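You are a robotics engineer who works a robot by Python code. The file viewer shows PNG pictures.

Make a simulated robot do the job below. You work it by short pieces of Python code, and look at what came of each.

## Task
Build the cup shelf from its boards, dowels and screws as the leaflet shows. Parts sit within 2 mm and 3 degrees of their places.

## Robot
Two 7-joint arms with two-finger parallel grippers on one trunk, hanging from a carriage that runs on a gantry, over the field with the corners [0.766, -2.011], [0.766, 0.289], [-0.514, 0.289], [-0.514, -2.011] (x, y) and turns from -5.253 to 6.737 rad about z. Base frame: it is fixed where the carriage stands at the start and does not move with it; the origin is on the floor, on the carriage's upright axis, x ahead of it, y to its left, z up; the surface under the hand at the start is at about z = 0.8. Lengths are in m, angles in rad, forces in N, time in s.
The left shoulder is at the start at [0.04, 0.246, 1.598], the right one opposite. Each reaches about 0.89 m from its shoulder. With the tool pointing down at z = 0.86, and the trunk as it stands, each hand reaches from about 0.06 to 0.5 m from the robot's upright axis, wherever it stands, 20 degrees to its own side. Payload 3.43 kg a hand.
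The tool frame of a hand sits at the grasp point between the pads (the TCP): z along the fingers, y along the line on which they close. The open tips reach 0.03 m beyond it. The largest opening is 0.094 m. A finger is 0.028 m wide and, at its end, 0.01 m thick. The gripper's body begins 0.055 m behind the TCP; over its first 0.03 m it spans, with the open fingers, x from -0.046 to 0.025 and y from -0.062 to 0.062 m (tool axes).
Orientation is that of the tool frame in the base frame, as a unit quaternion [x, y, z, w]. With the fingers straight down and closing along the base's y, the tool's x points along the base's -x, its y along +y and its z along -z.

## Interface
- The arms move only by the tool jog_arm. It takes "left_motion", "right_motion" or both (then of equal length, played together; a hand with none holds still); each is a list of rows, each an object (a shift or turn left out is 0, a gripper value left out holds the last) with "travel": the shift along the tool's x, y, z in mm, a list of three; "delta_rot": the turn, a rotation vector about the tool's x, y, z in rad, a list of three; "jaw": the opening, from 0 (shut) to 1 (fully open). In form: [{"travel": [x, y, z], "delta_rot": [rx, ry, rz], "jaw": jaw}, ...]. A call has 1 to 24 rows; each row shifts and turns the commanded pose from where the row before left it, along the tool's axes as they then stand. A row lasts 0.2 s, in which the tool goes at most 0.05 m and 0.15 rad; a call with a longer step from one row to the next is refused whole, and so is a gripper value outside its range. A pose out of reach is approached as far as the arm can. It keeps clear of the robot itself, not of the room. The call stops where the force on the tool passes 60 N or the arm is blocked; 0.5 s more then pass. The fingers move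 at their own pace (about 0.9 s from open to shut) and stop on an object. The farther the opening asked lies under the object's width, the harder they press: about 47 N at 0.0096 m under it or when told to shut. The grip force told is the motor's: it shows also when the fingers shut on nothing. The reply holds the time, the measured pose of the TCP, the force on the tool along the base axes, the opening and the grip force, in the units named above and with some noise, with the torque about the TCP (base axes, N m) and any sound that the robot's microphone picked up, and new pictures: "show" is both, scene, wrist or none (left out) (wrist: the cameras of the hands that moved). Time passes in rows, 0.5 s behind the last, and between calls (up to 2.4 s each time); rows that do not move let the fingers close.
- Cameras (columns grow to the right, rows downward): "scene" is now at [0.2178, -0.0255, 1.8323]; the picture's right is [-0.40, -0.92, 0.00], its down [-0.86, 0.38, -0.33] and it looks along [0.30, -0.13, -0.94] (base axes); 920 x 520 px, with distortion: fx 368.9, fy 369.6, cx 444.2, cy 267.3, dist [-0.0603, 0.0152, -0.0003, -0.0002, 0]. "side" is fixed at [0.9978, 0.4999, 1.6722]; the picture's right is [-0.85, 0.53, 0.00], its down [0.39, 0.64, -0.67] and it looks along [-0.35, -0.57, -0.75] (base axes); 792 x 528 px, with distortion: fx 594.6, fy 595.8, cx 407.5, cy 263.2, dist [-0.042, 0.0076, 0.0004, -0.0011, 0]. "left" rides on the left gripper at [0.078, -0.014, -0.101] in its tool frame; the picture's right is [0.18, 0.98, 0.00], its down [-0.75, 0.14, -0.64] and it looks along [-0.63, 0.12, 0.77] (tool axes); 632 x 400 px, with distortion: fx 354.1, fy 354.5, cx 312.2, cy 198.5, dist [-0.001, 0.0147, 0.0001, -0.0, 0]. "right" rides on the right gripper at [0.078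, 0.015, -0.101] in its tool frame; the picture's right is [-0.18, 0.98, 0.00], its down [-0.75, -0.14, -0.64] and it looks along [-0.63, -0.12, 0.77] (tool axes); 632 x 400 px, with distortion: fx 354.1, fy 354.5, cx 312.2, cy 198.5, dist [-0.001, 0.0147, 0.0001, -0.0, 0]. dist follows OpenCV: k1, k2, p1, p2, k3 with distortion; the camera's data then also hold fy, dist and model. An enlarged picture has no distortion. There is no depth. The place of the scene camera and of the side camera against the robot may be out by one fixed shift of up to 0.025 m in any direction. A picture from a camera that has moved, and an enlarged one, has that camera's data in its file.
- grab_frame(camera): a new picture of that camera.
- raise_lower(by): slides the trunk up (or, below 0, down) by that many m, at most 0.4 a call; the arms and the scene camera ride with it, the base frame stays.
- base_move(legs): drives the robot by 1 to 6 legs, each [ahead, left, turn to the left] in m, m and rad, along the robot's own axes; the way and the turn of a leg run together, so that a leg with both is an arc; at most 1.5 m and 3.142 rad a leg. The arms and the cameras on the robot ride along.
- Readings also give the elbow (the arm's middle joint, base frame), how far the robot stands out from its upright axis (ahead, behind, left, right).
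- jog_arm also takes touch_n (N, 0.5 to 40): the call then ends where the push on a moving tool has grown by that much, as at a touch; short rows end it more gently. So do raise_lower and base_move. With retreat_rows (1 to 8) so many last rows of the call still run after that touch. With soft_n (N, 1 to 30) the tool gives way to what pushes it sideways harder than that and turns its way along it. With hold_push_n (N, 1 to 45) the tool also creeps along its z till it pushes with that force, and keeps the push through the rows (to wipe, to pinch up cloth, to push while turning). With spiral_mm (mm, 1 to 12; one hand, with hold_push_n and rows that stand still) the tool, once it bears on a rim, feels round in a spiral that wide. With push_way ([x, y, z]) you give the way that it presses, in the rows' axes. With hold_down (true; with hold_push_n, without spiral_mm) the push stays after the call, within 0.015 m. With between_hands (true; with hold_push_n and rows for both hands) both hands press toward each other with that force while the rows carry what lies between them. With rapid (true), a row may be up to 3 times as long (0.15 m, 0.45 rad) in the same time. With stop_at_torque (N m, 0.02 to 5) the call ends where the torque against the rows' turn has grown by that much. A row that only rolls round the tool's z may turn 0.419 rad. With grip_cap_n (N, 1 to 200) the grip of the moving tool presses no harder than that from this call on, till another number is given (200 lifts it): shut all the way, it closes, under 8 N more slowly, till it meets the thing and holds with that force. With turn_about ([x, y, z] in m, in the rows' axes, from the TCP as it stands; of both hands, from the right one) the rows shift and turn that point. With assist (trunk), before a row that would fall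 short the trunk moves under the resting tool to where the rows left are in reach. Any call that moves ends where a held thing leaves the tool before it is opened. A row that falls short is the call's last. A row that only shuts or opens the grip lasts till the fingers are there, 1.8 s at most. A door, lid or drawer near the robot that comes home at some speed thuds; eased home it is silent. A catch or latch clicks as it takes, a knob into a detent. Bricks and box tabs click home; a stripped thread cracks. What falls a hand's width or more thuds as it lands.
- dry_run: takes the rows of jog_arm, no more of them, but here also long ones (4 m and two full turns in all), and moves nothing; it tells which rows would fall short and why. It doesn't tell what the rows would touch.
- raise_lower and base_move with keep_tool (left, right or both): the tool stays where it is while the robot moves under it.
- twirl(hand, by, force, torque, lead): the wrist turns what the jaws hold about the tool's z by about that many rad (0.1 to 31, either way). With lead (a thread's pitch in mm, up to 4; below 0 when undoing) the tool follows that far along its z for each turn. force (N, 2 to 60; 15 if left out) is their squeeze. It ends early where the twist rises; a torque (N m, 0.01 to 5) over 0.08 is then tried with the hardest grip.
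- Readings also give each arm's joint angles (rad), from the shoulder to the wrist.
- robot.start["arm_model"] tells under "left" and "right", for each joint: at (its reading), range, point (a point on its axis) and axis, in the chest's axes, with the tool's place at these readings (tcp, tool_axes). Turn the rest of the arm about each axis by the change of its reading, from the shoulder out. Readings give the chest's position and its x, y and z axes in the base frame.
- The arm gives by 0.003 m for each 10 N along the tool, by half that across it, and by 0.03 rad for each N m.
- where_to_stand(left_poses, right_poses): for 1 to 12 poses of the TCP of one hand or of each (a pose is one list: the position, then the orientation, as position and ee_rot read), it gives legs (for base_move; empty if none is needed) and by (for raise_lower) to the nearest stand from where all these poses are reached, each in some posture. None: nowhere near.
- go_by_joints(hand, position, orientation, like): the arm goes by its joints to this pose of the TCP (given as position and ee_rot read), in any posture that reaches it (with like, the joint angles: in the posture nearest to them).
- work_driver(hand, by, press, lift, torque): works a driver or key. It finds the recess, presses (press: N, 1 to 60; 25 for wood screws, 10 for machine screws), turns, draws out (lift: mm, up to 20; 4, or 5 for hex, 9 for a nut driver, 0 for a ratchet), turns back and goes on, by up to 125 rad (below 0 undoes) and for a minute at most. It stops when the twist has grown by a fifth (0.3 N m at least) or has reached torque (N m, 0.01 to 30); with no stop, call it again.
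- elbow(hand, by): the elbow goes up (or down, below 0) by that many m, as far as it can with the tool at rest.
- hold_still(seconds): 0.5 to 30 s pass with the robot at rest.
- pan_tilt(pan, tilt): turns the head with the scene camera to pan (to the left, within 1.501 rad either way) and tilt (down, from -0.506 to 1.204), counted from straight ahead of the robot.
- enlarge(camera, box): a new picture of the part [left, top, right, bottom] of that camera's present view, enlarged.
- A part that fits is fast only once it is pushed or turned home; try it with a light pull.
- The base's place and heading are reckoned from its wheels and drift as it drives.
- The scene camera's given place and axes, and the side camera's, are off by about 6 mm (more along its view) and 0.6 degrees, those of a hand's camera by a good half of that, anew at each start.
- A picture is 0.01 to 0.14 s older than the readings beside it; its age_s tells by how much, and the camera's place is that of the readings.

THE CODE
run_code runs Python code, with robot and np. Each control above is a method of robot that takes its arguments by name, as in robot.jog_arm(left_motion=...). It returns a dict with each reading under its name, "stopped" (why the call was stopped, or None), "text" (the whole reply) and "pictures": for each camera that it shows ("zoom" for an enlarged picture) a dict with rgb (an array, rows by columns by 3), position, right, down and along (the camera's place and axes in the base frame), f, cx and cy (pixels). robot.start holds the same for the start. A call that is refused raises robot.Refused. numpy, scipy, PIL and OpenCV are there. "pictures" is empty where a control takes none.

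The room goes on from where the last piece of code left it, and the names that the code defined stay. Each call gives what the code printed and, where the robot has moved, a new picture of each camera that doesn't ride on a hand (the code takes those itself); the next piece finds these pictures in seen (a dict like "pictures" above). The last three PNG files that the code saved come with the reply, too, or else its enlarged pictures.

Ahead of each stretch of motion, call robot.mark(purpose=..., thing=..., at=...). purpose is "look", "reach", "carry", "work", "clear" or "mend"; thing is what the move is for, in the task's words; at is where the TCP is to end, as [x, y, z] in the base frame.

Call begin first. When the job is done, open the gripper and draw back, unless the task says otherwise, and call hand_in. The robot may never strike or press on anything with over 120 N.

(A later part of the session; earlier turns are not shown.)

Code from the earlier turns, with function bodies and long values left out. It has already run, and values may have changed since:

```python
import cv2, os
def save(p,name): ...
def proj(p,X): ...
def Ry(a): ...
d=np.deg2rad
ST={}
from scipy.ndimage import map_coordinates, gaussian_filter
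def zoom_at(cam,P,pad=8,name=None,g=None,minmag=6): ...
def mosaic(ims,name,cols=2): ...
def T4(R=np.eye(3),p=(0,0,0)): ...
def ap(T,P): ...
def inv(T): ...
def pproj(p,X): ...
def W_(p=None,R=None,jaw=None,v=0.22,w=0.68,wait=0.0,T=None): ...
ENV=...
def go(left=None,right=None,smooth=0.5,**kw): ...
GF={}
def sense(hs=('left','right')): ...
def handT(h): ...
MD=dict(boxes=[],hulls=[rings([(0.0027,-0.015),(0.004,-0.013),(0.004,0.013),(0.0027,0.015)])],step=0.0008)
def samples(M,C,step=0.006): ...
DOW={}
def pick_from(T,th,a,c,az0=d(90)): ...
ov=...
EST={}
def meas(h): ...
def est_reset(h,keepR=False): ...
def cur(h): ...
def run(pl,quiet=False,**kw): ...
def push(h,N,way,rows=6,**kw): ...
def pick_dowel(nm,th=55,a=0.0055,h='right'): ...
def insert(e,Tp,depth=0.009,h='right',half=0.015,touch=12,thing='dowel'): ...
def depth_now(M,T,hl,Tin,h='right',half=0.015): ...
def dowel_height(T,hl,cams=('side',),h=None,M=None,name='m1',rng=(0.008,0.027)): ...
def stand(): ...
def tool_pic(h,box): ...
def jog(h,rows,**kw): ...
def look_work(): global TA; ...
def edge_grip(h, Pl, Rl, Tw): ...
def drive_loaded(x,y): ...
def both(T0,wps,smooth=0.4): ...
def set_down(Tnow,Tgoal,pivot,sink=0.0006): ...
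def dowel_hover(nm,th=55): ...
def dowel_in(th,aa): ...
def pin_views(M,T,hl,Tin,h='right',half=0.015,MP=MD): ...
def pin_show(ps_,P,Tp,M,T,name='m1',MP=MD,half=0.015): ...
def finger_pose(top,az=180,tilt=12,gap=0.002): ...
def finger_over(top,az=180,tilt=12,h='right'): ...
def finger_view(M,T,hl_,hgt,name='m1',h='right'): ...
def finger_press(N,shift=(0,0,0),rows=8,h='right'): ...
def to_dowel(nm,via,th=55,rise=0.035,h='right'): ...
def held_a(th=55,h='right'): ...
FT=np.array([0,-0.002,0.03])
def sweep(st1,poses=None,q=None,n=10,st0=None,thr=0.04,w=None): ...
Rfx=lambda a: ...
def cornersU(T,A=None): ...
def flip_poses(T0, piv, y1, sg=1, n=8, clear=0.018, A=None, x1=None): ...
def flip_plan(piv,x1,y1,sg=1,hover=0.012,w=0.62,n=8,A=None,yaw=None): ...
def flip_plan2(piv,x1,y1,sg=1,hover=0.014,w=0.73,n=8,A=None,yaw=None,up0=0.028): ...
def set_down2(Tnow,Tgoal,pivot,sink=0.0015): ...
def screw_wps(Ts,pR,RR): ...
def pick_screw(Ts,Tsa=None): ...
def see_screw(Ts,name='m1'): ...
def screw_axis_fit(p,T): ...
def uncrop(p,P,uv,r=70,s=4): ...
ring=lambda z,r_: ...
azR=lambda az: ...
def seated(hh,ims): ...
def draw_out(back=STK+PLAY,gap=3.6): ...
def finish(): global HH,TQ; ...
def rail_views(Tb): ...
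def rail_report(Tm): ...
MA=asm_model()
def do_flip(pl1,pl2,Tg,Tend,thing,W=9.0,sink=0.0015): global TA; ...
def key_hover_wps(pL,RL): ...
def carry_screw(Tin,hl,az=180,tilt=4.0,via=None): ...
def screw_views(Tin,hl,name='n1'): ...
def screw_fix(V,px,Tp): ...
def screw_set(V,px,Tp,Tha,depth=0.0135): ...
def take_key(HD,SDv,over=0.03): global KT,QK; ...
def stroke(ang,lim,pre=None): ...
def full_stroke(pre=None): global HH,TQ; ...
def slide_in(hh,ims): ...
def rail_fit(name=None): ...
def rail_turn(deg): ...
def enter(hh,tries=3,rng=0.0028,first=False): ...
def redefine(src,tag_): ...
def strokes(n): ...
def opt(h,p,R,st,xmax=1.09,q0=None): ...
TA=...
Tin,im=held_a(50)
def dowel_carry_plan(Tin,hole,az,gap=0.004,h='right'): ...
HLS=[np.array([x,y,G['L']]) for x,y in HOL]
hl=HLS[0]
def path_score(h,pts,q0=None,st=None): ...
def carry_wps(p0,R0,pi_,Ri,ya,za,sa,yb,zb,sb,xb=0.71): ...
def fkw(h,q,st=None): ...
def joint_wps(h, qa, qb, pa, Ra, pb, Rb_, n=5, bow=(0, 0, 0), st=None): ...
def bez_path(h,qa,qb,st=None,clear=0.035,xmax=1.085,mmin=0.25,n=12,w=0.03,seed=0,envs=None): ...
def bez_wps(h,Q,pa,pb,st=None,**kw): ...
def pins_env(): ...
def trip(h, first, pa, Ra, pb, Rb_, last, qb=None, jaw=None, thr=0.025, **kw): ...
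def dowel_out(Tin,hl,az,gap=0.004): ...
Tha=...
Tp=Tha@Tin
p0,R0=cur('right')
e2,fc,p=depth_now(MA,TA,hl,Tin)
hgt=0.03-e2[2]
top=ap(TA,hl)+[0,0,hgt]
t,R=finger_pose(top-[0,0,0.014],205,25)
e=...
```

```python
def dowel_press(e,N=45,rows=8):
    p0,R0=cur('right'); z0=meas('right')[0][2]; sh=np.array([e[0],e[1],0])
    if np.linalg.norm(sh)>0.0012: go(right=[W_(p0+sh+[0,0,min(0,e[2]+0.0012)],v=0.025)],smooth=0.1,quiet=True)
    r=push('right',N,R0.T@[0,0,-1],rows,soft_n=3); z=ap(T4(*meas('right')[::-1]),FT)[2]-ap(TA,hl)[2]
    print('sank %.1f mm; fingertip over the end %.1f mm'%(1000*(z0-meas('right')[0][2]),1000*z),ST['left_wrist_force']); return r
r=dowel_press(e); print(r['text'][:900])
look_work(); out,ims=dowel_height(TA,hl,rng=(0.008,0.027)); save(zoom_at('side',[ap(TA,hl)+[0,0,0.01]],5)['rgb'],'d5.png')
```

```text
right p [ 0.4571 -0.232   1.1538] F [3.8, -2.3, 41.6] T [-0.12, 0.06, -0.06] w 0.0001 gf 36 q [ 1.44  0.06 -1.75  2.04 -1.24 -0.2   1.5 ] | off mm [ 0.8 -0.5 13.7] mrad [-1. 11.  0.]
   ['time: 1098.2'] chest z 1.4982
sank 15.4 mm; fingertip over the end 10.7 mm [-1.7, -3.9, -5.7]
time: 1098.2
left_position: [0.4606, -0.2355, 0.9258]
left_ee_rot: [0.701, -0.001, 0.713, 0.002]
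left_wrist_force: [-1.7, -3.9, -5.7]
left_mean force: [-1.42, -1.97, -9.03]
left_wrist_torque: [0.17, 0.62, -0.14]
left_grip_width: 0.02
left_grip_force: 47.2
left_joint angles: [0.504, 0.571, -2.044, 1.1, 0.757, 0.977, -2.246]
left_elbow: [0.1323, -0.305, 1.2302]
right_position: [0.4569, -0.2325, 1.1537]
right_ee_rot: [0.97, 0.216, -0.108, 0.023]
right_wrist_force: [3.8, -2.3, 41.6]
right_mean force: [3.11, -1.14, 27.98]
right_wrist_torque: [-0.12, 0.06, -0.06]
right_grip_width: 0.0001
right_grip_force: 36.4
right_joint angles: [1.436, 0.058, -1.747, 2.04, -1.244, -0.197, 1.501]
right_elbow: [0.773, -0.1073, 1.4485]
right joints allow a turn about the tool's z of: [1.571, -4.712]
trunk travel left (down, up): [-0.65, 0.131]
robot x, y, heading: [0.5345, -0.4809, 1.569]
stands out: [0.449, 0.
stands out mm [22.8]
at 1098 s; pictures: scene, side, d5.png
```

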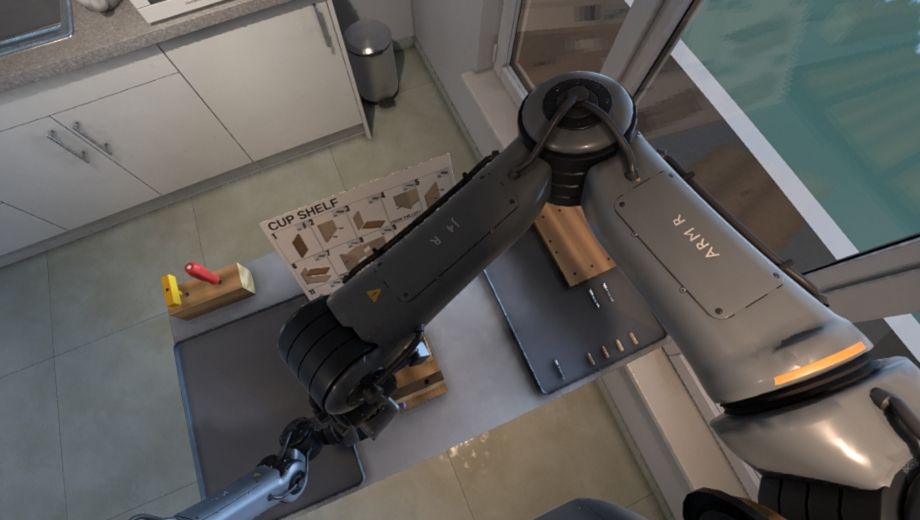

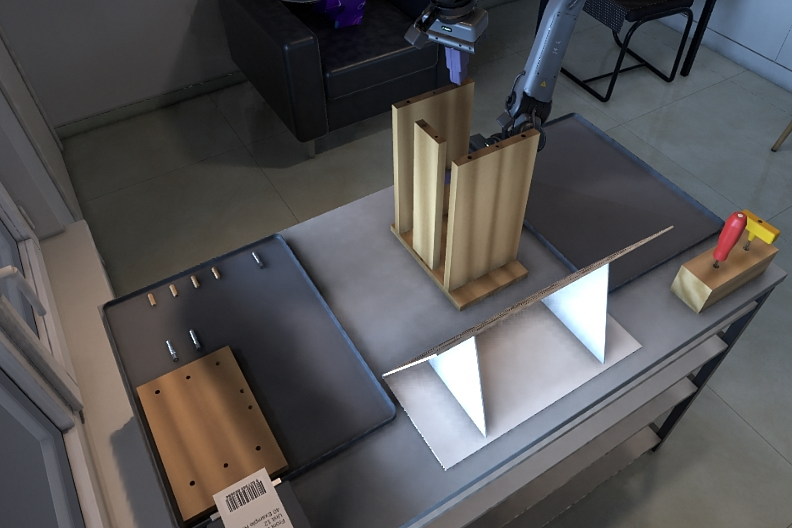

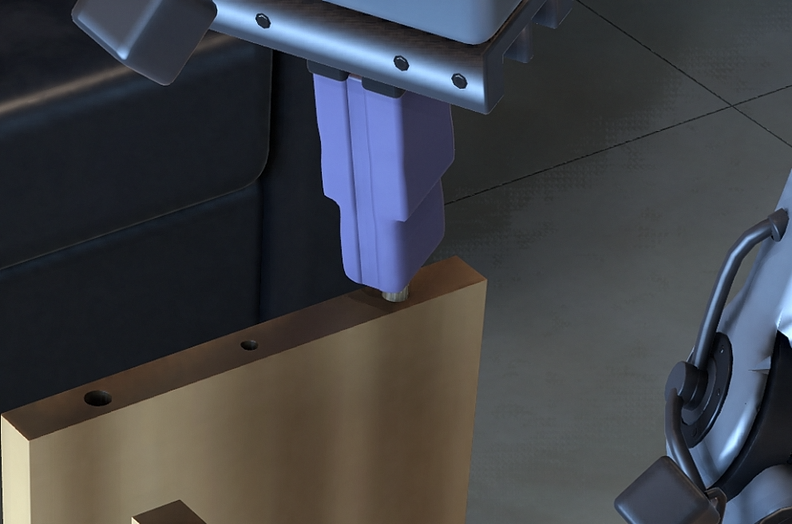

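```python
def unload(h='right',up=0.02,jaw=None):
    p0,R0=cur(h); pm=meas(h)[0]; r=go(**{h:[W_([pm[0],pm[1],pm[2]+up],v=0.11,jaw=jaw)]},smooth=0.1,quiet=True); est_reset(h); return r
def dowel_back(nm,th=50,a=0.005):
    ph,Rh=pick_from(DOW[nm]['T'],d(th),a,0.008); robot.mark(purpose='reach',thing='dowel',at=[float(v) for v in ph]); unload(); pins_env(); p0,R0=cur('right')
    pl,ok=trip('right',[],p0,R0,ph+[0,0.004,0.04],Rh,[W_(ph+[0,0,0.012],v=0.14),W_(ph,v=0.05)],jaw=0.28); ENV.pop('pins')
    if not ok: return False
    r=run(pl); return not r['stopped']
if dowel_back('n2'):
    out,ims=dowel_height(TA,hl,cams=('side','scene'),rng=(0.008,0.016)); mosaic(ims,'m2')
    Tin=pick_dowel('n2',50,a=0.005)
    if Tin is not None: sense(['right']); Tin,im=held_a(50); Tin[1,3]=-0.001; save(im,'d3.png')
```

```text
path cost 1.34 [ 1.01  1.05 -0.25  0.87 -0.2  -0.72 -0.23]
right 28 rows, margin 0.18 (j5@24), short 0.000, q [-0.09  0.91 -1.84  1.3   1.25 -0.29 -1.86] elbow [ 1.03 -0.47  1.27]
  near: ['right fing-trayR 8mm@27', 'right fing-rimR 10mm@27', 'right fing-table 12mm@27', 'right fing-pins 15mm@0']
dry: every row is in reach
right p [ 0.9351 -0.3562  0.8441] F [0.1, 0.6, -0.7] T [0.0, -0.02, 0.02] w 0.0260 gf 0 q [-0.06  0.9  -1.89  1.3   1.27 -0.31 -1.85] | off mm [-0.8  0.4  2.1] mrad [2. 4. 3.]
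   ['time: 1105.9'] chest z 1.4995
stands out mm [10.4  8. ]
   dowel seen [-0.6  1.8  0. ] score 0.16
aim [ 0.9354 -0.3557  0.834 ] from [ 0.9353 -0.3562  0.8435]
right p [ 0.9355 -0.3568  0.8345] F [0.0, 0.2, 2.0] T [0.03, 0.07, 0.03] w 0.0260 gf 0 q [-0.07  0.87 -1.88  1.25  1.25 -0.31 -1.84] | off mm [ 0.1 -1.1  3.5] mrad [-1. -3.  2.]
   ['time: 1108.1', "stopped in row 8 (right hand): the force on the tool changed by as much as was asked; the commanded pose now lies on the row's line, as far along as the tool got"] chest z 1.4995
   dowel seen [ 1.  -1.6  0. ] score 0.13
a 4.4 mm, lateral -0.1 mm, corner z 0.8050
right p [ 0.9353 -0.3568  0.8345] F [0.5, -0.4, 0.4] T [0.01, 0.01, -0.01] w 0.0063 gf 30 q [-0.07  0.87 -1.88  1.25  1.25 -0.31 -1.84] | off mm [-0.2 -0.  -0. ] mrad [-2. -2.  3.]
   ['time: 1109.4'] chest z 1.4995
held: a 4.2 mm
at 1109 s; pictures: scene, side, m2.png, d3.png
```

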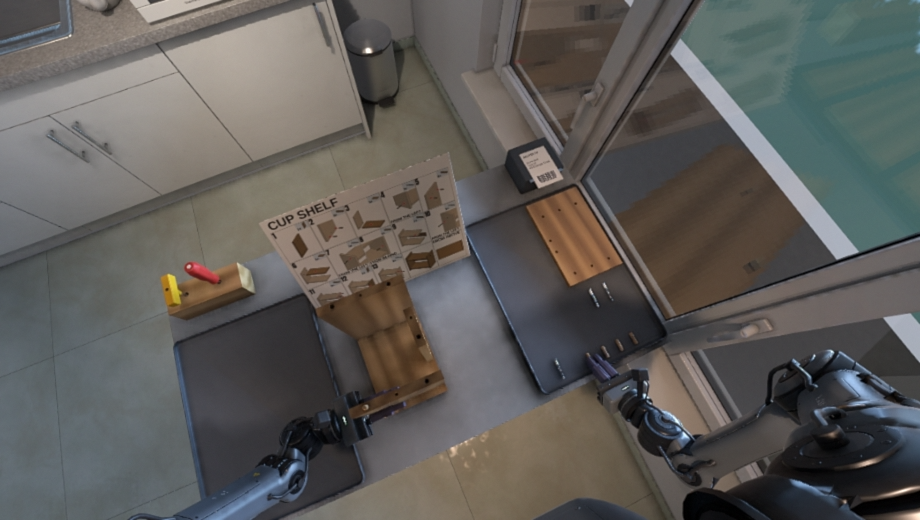

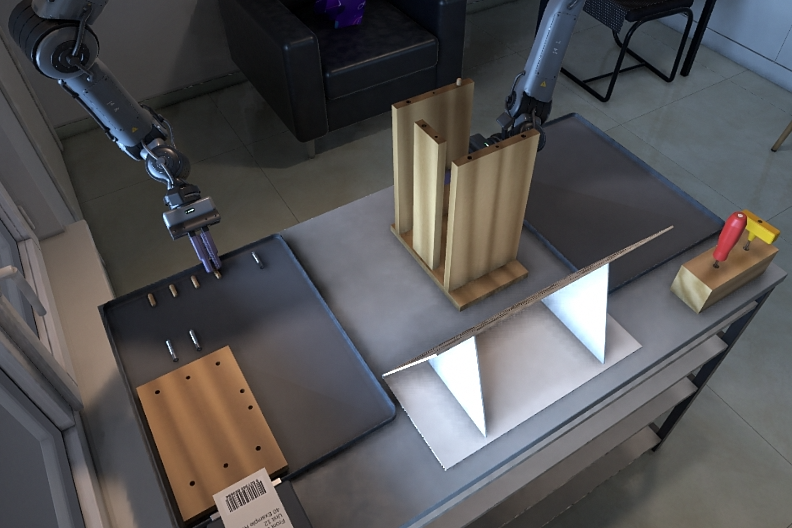

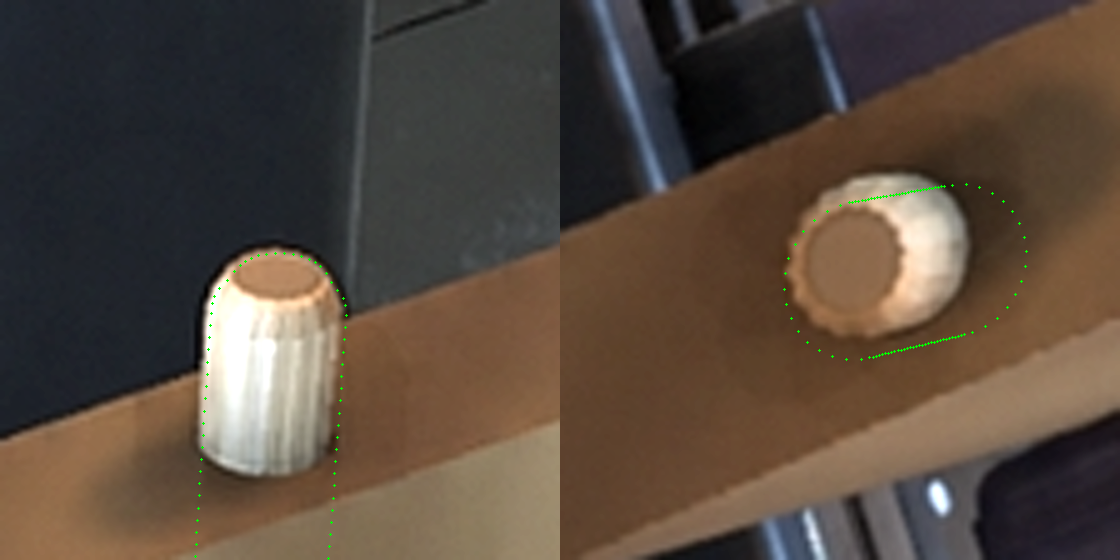

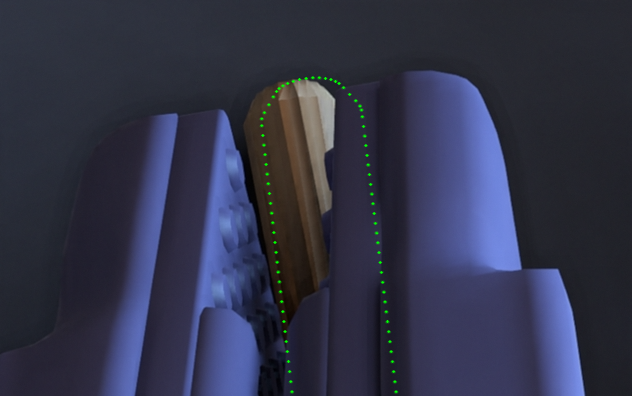

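```python
def held_skew(Tin,h='right'):
    uv=proj(GF[h],ap(handT(h)@Tin,[0,0,0.008])); p=tool_pic(h,[uv[0]-53,uv[1]-33,uv[0]+53,uv[1]+34]); im=cv2.GaussianBlur(p['rgb'].astype(np.float32),(0,0),1.2); c=(im[...,0]-im[...,2])/(im.sum(2)+20)
    Po,To=samples(dict(MD,wood=False),ap(inv(Tin),p['position'])); uv=pproj(p,ap(Tin,Po)); t=pproj(p,ap(Tin,Po+1e-4*To))-uv; t/=np.linalg.norm(t,axis=1)[:,None]; n=np.c_[-t[:,1],t[:,0]]; n*=np.sign(((uv-uv.mean(0))*n).sum(1))[:,None]
    k=(n[:,0]<0.45)&(Po[:,2]>-0.003); best=(-9,)
    for y0 in np.arange(-0.0006,0.00061,0.0001):
        for a in np.arange(-0.09,0.091,0.005):
            for dz in np.arange(-0.0008,0.00081,0.0002):
                T=Tin@T4(np.eye(3),[y0,0,-0.01])@T4(Ry(a),[0,0,0])@T4(np.eye(3),[0,0,0.01+dz]); u=pproj(p,ap(T,Po[k]))
                sc=np.clip(map_coordinates(c,(u-2.5*n[k]).T[::-1],order=1)-map_coordinates(c,(u+2.5*n[k]).T[::-1],order=1),-0.05,0.2).mean()
                if sc>best[0]: best=(sc,T,y0,a,dz)
    print('skew %.1f deg, y0 %.1f dz %.1f'%(np.rad2deg(best[3]),best[2]*1000,best[4]*1000)); return best[1],ov(p,(MD,best[1]))
Tin[1,3]=-0.0006; Tin0_=Tin.copy(); Tin,im=held_skew(Tin); save(im,'d6.png')
hl=HLS[2]
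if dowel_out(Tin0_,hl,220):
    look_work(); Tha,ps_,P=pin_views(MA,TA,hl,Tin); Tp=Tha@Tin; e=ap(TA,hl)-ap(Tp,[0,0,0.015]); print('hole-tip',np.round(1000*e,2),Tp[:3,2],'by pose',np.round(1000*(ap(TA,hl)-ap(handT('right')@Tin,[0,0,0.015])),2)); pin_show(ps_,P,Tp,MA,TA,'m1')
```

```text
skew -4.3 deg, y0 0.1 dz 0.2
   path cost 1.24 [ 0.95  0.49 -0.08  0.59 -0.25 -0.14 -0.02]
right 29 rows, margin 0.20 (j5@25), short 0.000, q [ 0.99  0.7  -1.33  2.13 -1.25  0.11  0.62] elbow [ 0.98 -0.2   1.35]
  near: ['right held-pins -8mm@28', 'right fing-pins -0mm@28', 'right held-shA 4mm@28', 'right held-trayR 10mm@0', 'right fing-trayR 10mm@0', 'right fing-shA 12mm@28', 'right fing-rimR 12mm@0', 'right held-table 14mm@0', 'right fing-table 14mm@0', 'right held-rimR 16mm@0']
dry: every row is in reach
right p [ 0.5763 -0.2177  1.1566] F [0.0, 0.1, -0.3] T [-0.03, 0.02, 0.0] w 0.0063 gf 30 q [ 1.17  0.71 -1.55  2.14 -1.09  0.16  0.66] | off mm [ 0.3  0.2 -0.2] mrad [ 1. -0. -0.]
   ['time: 1116.6'] chest z 1.4977
hole-tip [ 2.24 -0.24 -3.3 ] [-0.0471  0.0509 -0.9976] by pose [ 1.56 -0.83 -3.05]
at 1117 s; pictures: scene, side, d6.png, m1.png
```

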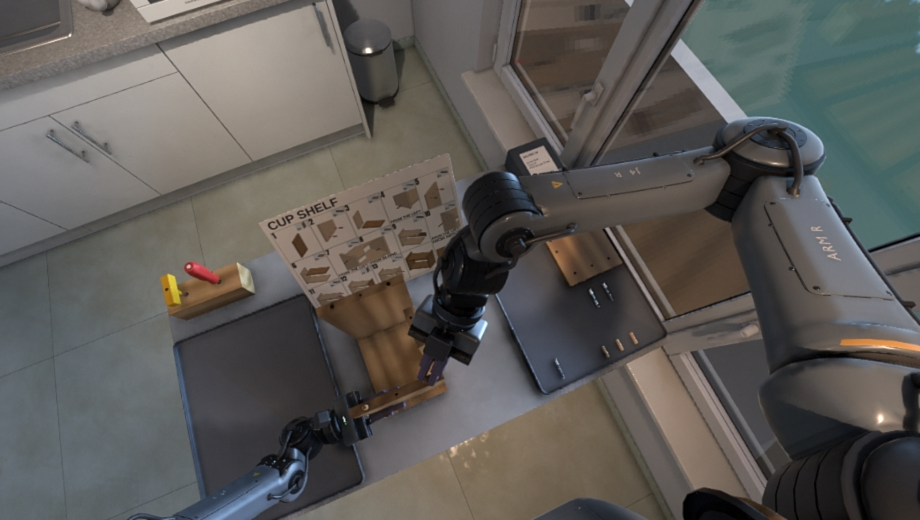

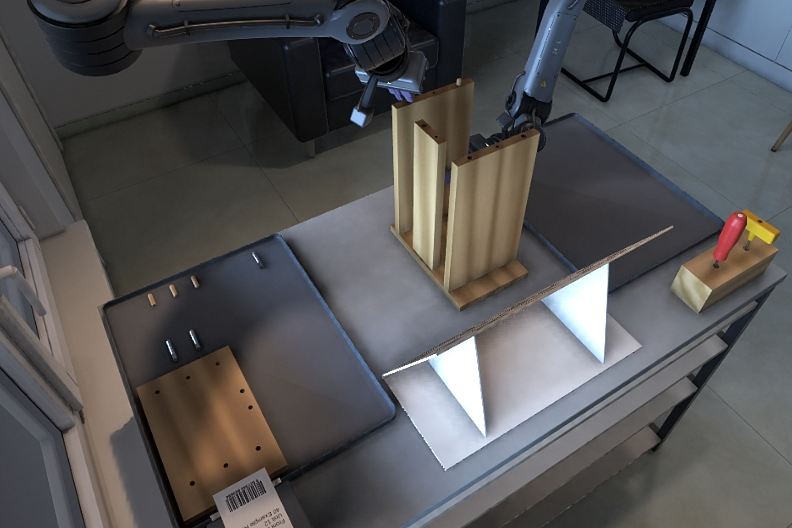

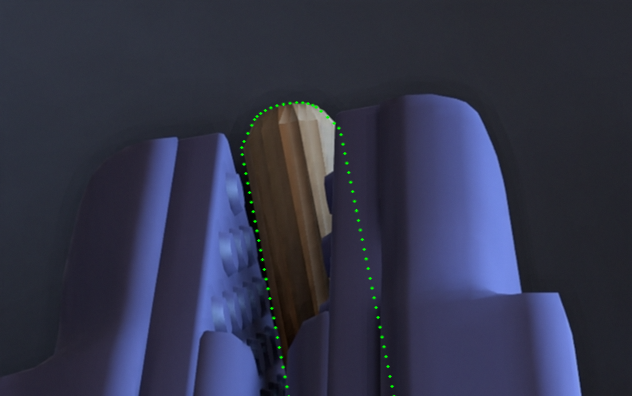

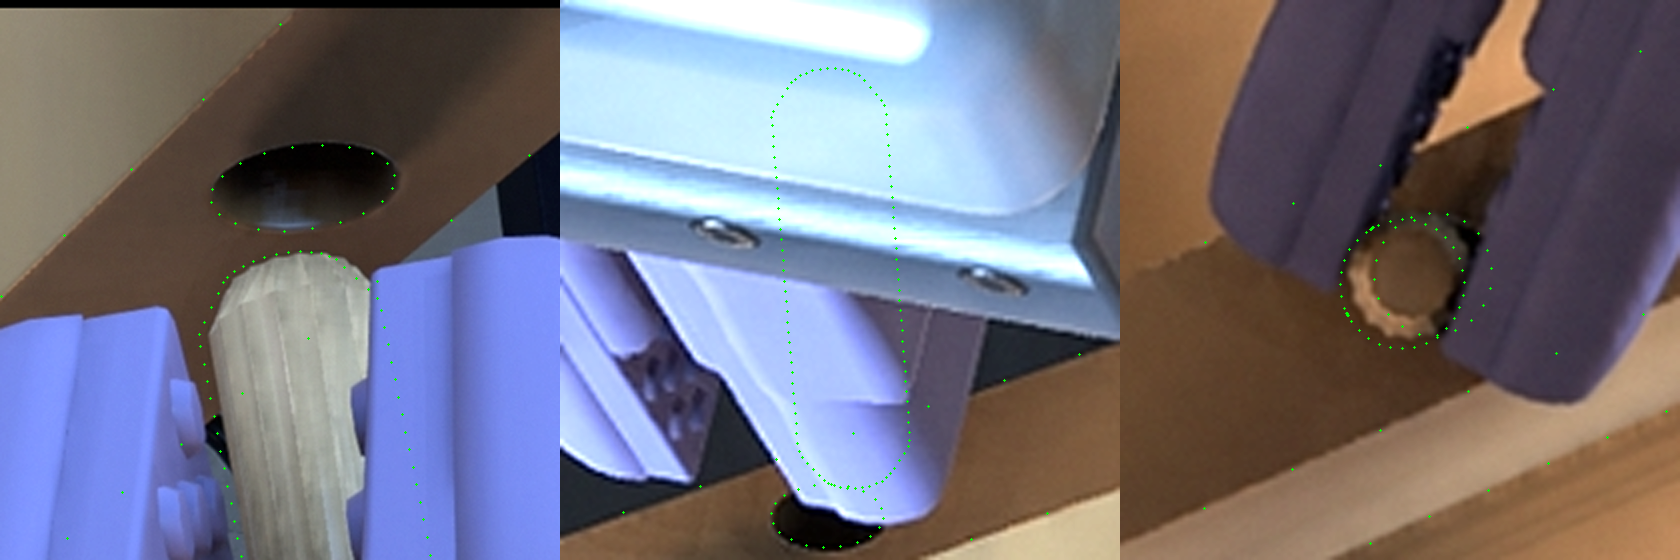

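```python
Tin=Tin@T4(np.eye(3),[0,0,-0.01])@T4(Ry(0.011),[0,0,0])@T4(np.eye(3),[0,0,0.01]); Tp=Tha@Tin; e=ap(TA,hl)-ap(Tp,[0,0,0.015])
r=insert(e,Tp,depth=0.0115,touch=14)
e2,fc,p=depth_now(MA,TA,hl,Tin); save(p['rgb'],'d4.png')
```

```text
right p [ 0.5754 -0.2162  1.1455] F [-3.2, -3.3, 2.8] T [-0.03, 0.17, -0.02] w 0.0063 gf 30 q [ 1.16  0.68 -1.56  2.08 -1.11  0.19  0.66] | off mm [-1.2 -0.1  3.5] mrad [ 1. 11.  3.]
   ['time: 1120.3', "stopped in row 14 (right hand): the force on the tool changed by as much as was asked; the commanded pose now lies on the row's line, as far along as the tool got"] chest z 1.4976
hole - tip mm [1.79 1.03 7.71] front corner from hole [12.9  9.1  0.3]
at 1120 s; pictures: scene, side, d4.png
```

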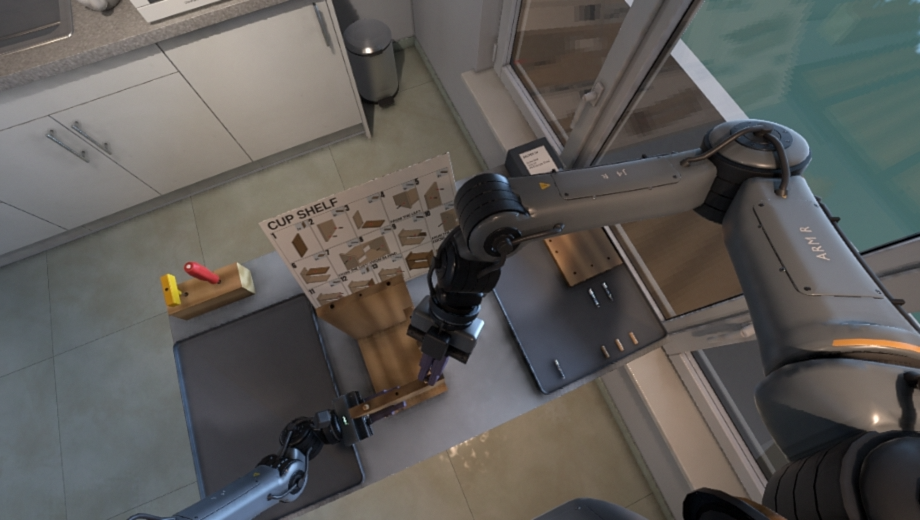

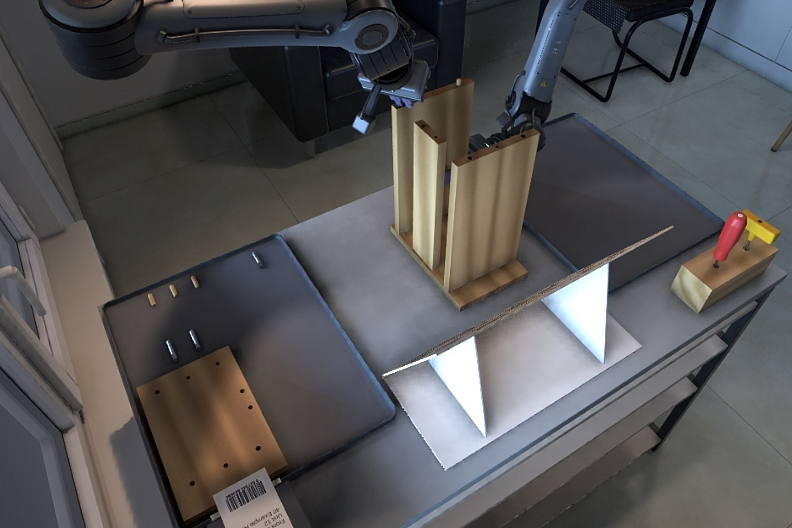

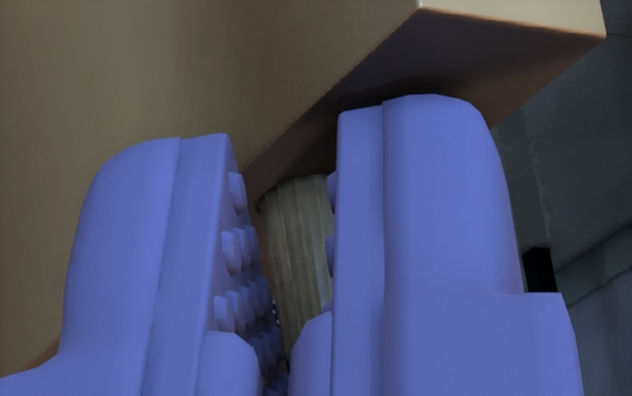

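```python
hgt=0.03-min(e2[2],0.007); top=ap(TA,hl)+[0,0,hgt]
print(opt('right',*finger_pose(top,220,15),stand()))
robot.mark(purpose='work',thing='dowel, pressed home',at=[float(v) for v in finger_pose(top-[0,0,0.012],220,15)[0]])
if finger_over(top,220,15):
    look_work(); e=finger_view(MA,TA,hl,hgt)
```

```text
(np.float64(0.22556525639198943), array([ 1.4944,  0.4179, -1.7646,  2.2877, -1.2052, -0.0917,  1.1292]), array([ 0.8906, -0.1204,  1.467 ]))
right 9 rows, margin 0.07 (j5@7), short 0.000, q [ 1.32  0.43 -1.58  2.27 -1.39 -0.14  1.1 ] elbow [ 0.9  -0.13  1.42]
  near: ['right fing-shA 0mm@0']
dry: every row is in reach
right p [ 0.5655 -0.2298  1.1694] F [-0.4, -0.7, 0.6] T [0.0, -0.02, 0.0] w 0.0000 gf 33 q [ 1.52  0.4  -1.78  2.28 -1.2  -0.08  1.15] | off mm [1.7 0.  1. ] mrad [ -0. -10.  -7.]
   ['time: 1123.5'] chest z 1.4968
dowel top - fingertip mm [-2.5 -0.4 -4.5] by pose [-1.7  0.3 -3.4]
at 1124 s; pictures: scene, side, m1.png
```

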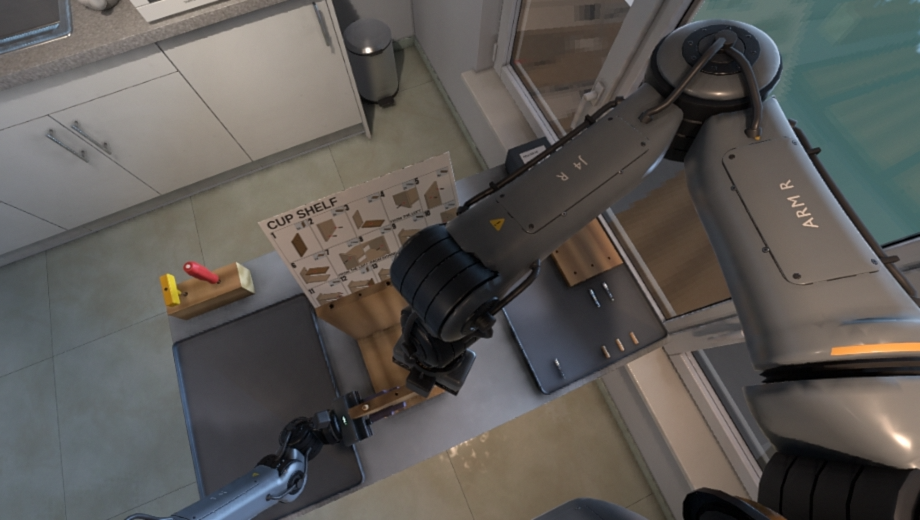

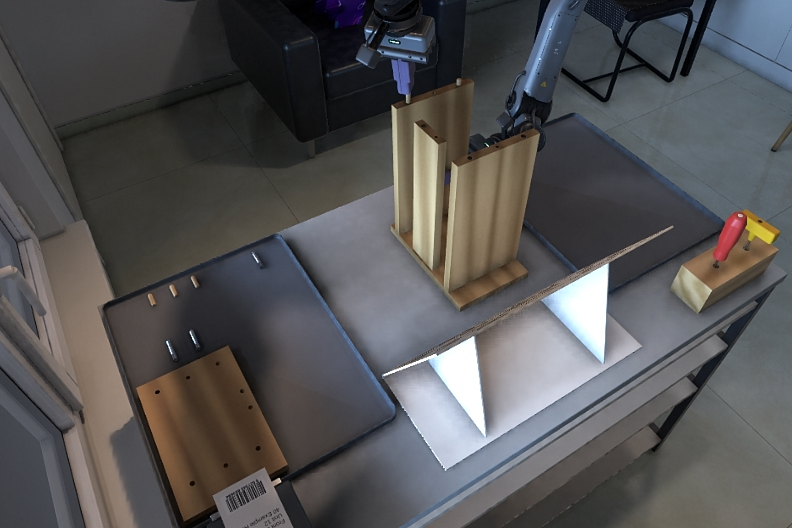

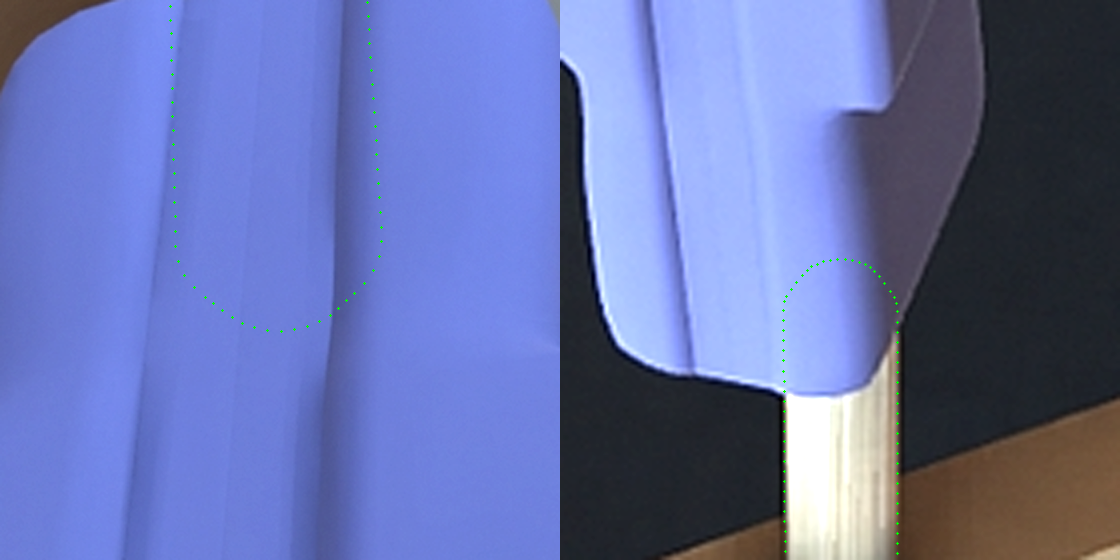

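```python
def fetch_and_carry(nm,hl_next,az,hl_prev):
    global Tin,Tha,Tp,e,ps_,P
    if not dowel_back(nm): return False
    look_work(); out,ims=dowel_height(TA,hl_prev,cams=('side',),rng=(0.008,0.016))
    Tin=pick_dowel(nm,50,a=0.0052)
    if Tin is None: return False
    sense(['right']); Tin,im=held_a(50); T0=Tin.copy(); Tin,im=held_skew(Tin); mosaic([ims[0],im],'m2')
    if not dowel_out(Tin,hl_next,az): return False
    look_work(); Tha,ps_,P=pin_views(MA,TA,hl_next,Tin); Tp=Tha@Tin; e=ap(TA,hl_next)-ap(Tp,[0,0,0.015]); print('hole-tip',np.round(1000*e,2),Tp[:3,2],'by pose',np.round(1000*(ap(TA,hl_next)-ap(handT('right')@Tin,[0,0,0.015])),2)); pin_show(ps_,P,Tp,MA,TA,'m1'); return True
r=dowel_press(e*[0.85,0.85,0.8])
if not r['stopped']:
    print(fetch_and_carry('n3',HLS[4],210,HLS[2])); hl=HLS[4]
```

```text
right p [ 0.5639 -0.2292  1.1523] F [2.2, -1.9, 40.8] T [-0.18, 0.14, -0.03] w 0.0000 gf 33 q [ 1.48  0.41 -1.8   2.26 -1.18 -0.12  1.11] | off mm [ 0.4 -0.4 13.5] mrad [-3. 12.  1.]
   ['time: 1126.0'] chest z 1.495
sank 17.1 mm; fingertip over the end 9.7 mm [-2.7, -1.6, -8.6]
   path cost 1.16 [ 1.39  0.84 -0.77  0.33 -1.53 -0.31  0.2 ]
right 22 rows, margin 0.18 (j5@19), short 0.000, q [-0.04  0.94 -1.93  1.22  1.26 -0.28 -1.74] elbow [ 1.04 -0.46  1.27]
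  near: ['right fing-trayR 8mm@21', 'right fing-rimR 10mm@21', 'right fing-pins 12mm@0', 'right fing-table 12mm@21', 'right fing-shA 25mm@0']
dry: every row is in reach
right p [ 0.9787 -0.3576  0.8441] F [0.4, 0.1, -0.1] T [-0.02, 0.01, -0.04] w 0.0262 gf 0 q [-0.02  0.94 -1.97  1.23  1.27 -0.3  -1.74] | off mm [ 0.7 -0.9  2.1] mrad [-4.  1.  6.]
   ['time: 1131.6'] chest z 1.4957
stands out mm [10.6]
   dowel seen [0.  0.8 0. ] score 0.16
aim [ 0.9777 -0.3561  0.834 ] from [ 0.9786 -0.3573  0.8437]
right p [ 0.9755 -0.3558  0.8346] F [-0.9, 0.0, 0.2] T [0.01, -0.02, -0.01] w 0.0262 gf 0 q [-0.02  0.91 -1.96  1.19  1.25 -0.3  -1.72] | off mm [-2.2  0.2  3.6] mrad [-4.  1.  6.]
   ['time: 1133.7', "stopped in row 7 (right hand): the force on the tool changed by as much as was asked; the commanded pose now lies on the row's line, as far along as the tool got"] chest z 1.4956
   dowel seen [-1.4 -0.6  0. ] score 0.14
a 5.6 mm, lateral 1.3 mm, corner z 0.8050
right p [ 0.9761 -0.3551  0.8343] F [0.3, 0.4, 0.4] T [0.0, -0.01, 0.02] w 0.0064 gf 30 q [-0.03  0.91 -1.96  1.18  1.26 -0.3  -1.72] | off mm [ 0.6  0.7 -0.3] mrad [-1. -3. -2.]
   ['time: 1135.2'] chest z 1.4956
held: a 5.8 mm
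skew -1.1 deg, y0 -0.1 dz -0.0
   path cost 1.19 [ 0.96  0.5  -0.26  1.03 -0.07 -0.44 -0.07]
right 29 rows, margin 0.20 (j5@0), short 0.000, q [ 1.02  0.76 -1.3   2.01 -1.21  0.16  0.63] elbow [ 0.99 -0.21  1.36]
  near: ['right held-pins -8mm@28', 'right fing-pins -2mm@28', 'right held-rail 4mm@28', 'right held-trayR 10mm@0', 'right fing-rail 10mm@28', 'right fing-trayR 10mm@0', 'right fing-rimR 13mm@0', 'right held-table 14mm@0', 'right fing-table 14mm@0', 'right held-rimR 16mm@0']
dry: every row is in reach
right p [ 0.5957 -0.1509  1.1558] F [0.6, 0.3, -0.6] T [0.0, 0.0, 0.02] w 0.0064 gf 30 q [ 1.2   0.77 -1.54  2.01 -1.04  0.21  0.67] | off mm [-0.3 -0.6 -0.1] mrad [-2. -4.  1.]
   ['time: 1141.6'] chest z 1.4996
hole-tip [-1.69  1.2  -3.75] [-0.0054  0.0171 -0.9998] by pose [-0.55  0.42 -3.62]
True
at 1142 s; pictures: scene, side, m2.png, m1.png
```

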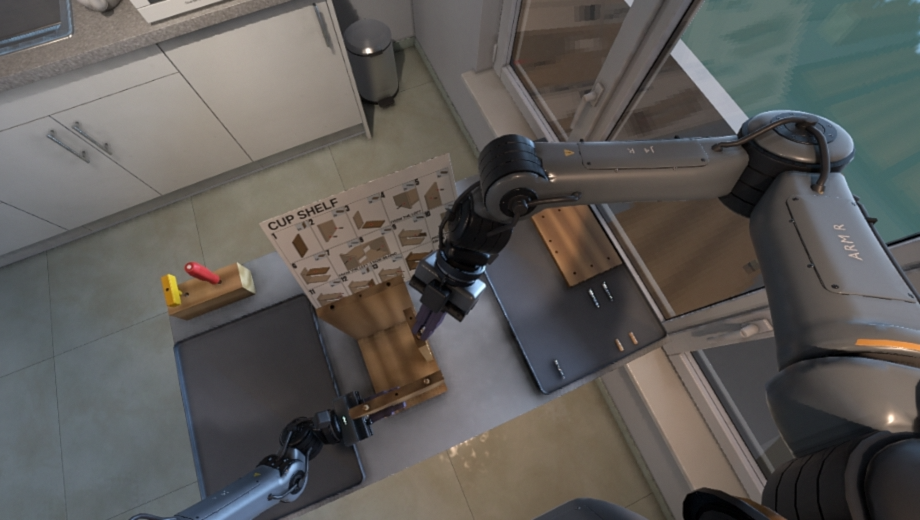

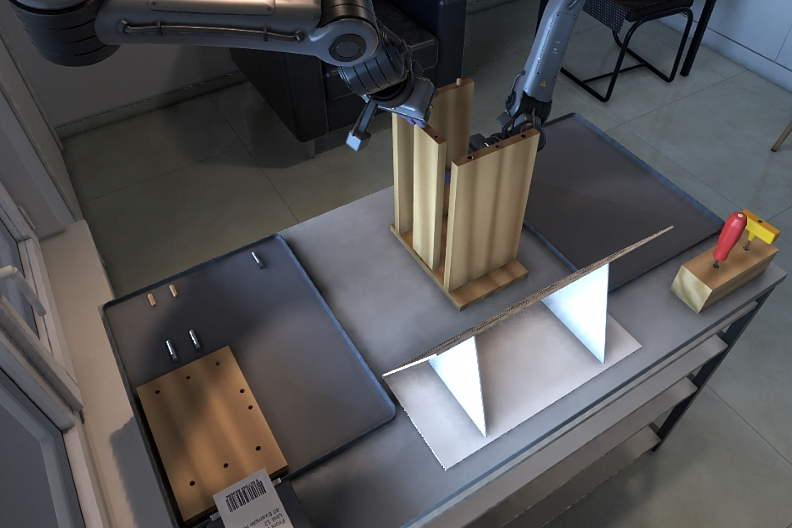

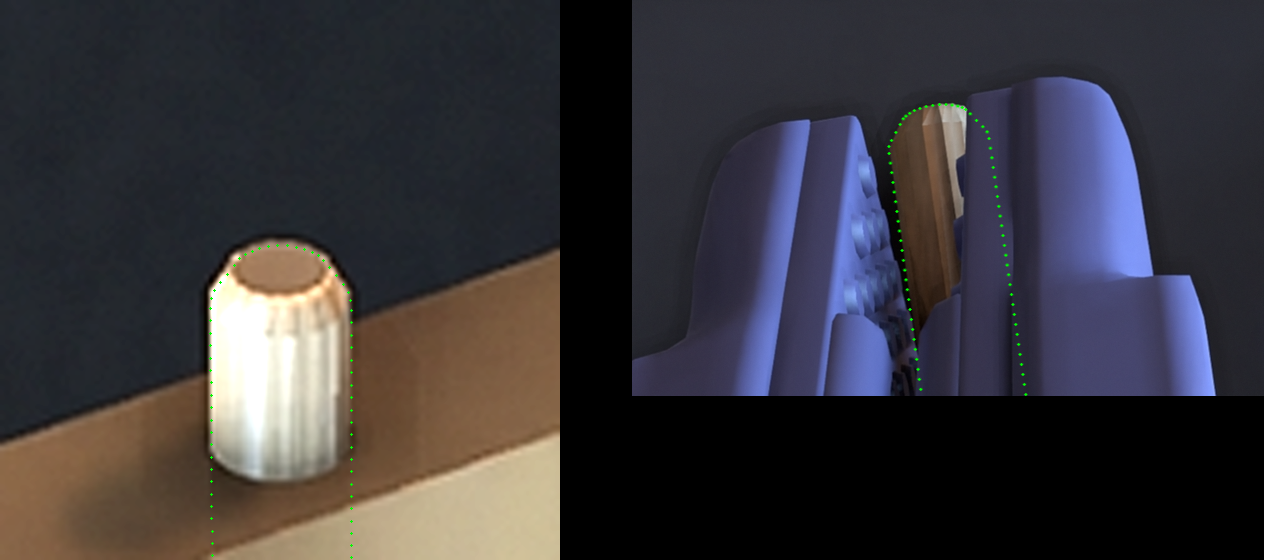

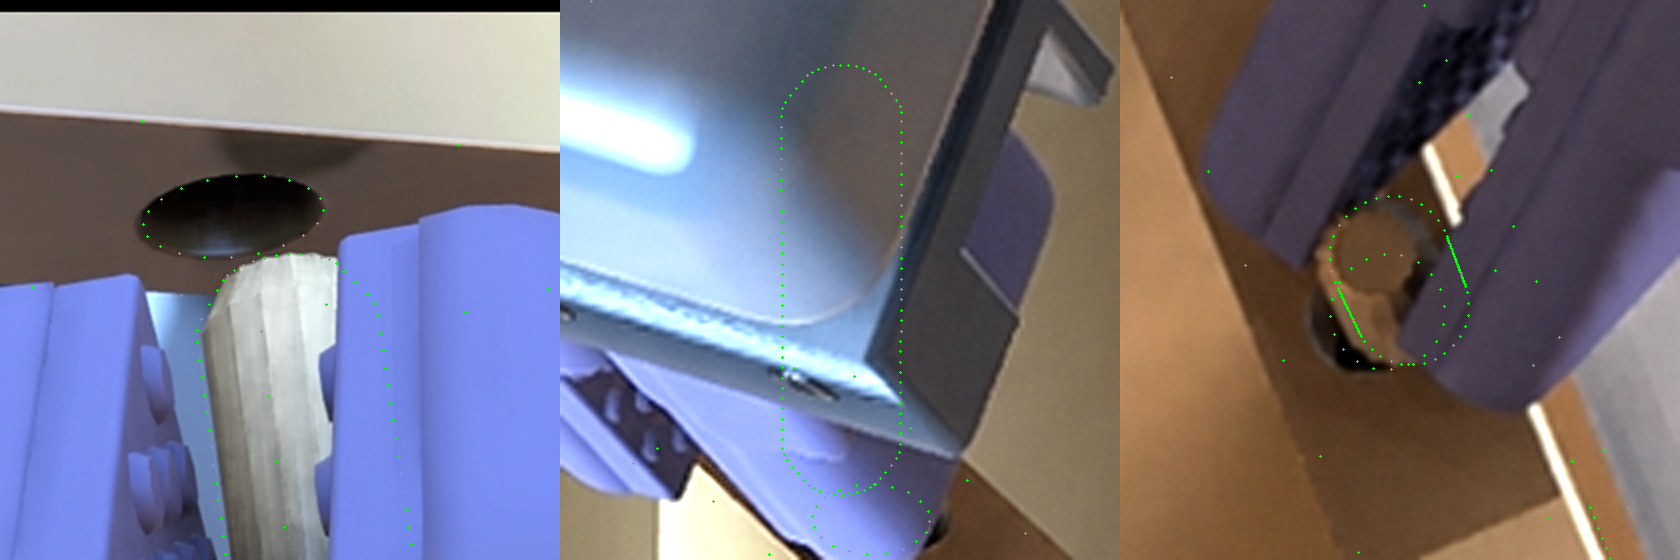

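```python
def seat_dowel(hl,az,tilt=15):
    global e
    r=insert(e,Tp,depth=0.0115,touch=14); e2,fc,p=depth_now(MA,TA,hl,Tin); save(p['rgb'],'d4.png')
    if e2[2]<0.004 or np.linalg.norm(e2[:2])>0.0026: return False
    hgt=0.03-min(e2[2],0.0075); top=ap(TA,hl)+[0,0,hgt]
    robot.mark(purpose='work',thing='dowel, pressed home',at=[float(v) for v in finger_pose(top-[0,0,0.012],az,tilt)[0]])
    if not finger_over(top,az,tilt): return False
    look_work(); e=finger_view(MA,TA,hl,hgt); return True
print(seat_dowel(hl,210))
```

```text
right p [ 0.5938 -0.1489  1.1441] F [2.0, -0.6, 10.2] T [-0.14, 0.19, -0.01] w 0.0064 gf 30 q [ 1.18  0.75 -1.55  1.97 -1.04  0.22  0.64] | off mm [-0.  -0.1  3.7] mrad [-4. 10.  4.]
   ['time: 1144.3'] chest z 1.4997
hole - tip mm [ 1.72 -0.32  6.79] front corner from hole [14.2  8.4 -0.8]
right 9 rows, margin 0.09 (j5@7), short 0.000, q [ 1.33  0.52 -1.55  2.13 -1.37 -0.1   1.04] elbow [ 0.92 -0.14  1.43]
  near: ['right fing-rail -3mm@0']
dry: every row is in reach
right p [ 0.5804 -0.1604  1.1682] F [-0.5, -0.1, -0.3] T [0.03, 0.0, -0.02] w 0.0000 gf 33 q [ 1.42  0.52 -1.67  2.13 -1.25 -0.08  1.05] | off mm [ 0.1  0.2 -0.3] mrad [ 3.  7. -1.]
   ['time: 1146.7'] chest z 1.5029
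dowel top - fingertip mm [-1.8  2.3 -2.5] by pose [-1.3  1.7 -2.8]
True
at 1147 s; pictures: scene, side, d4.png, m1.png
```

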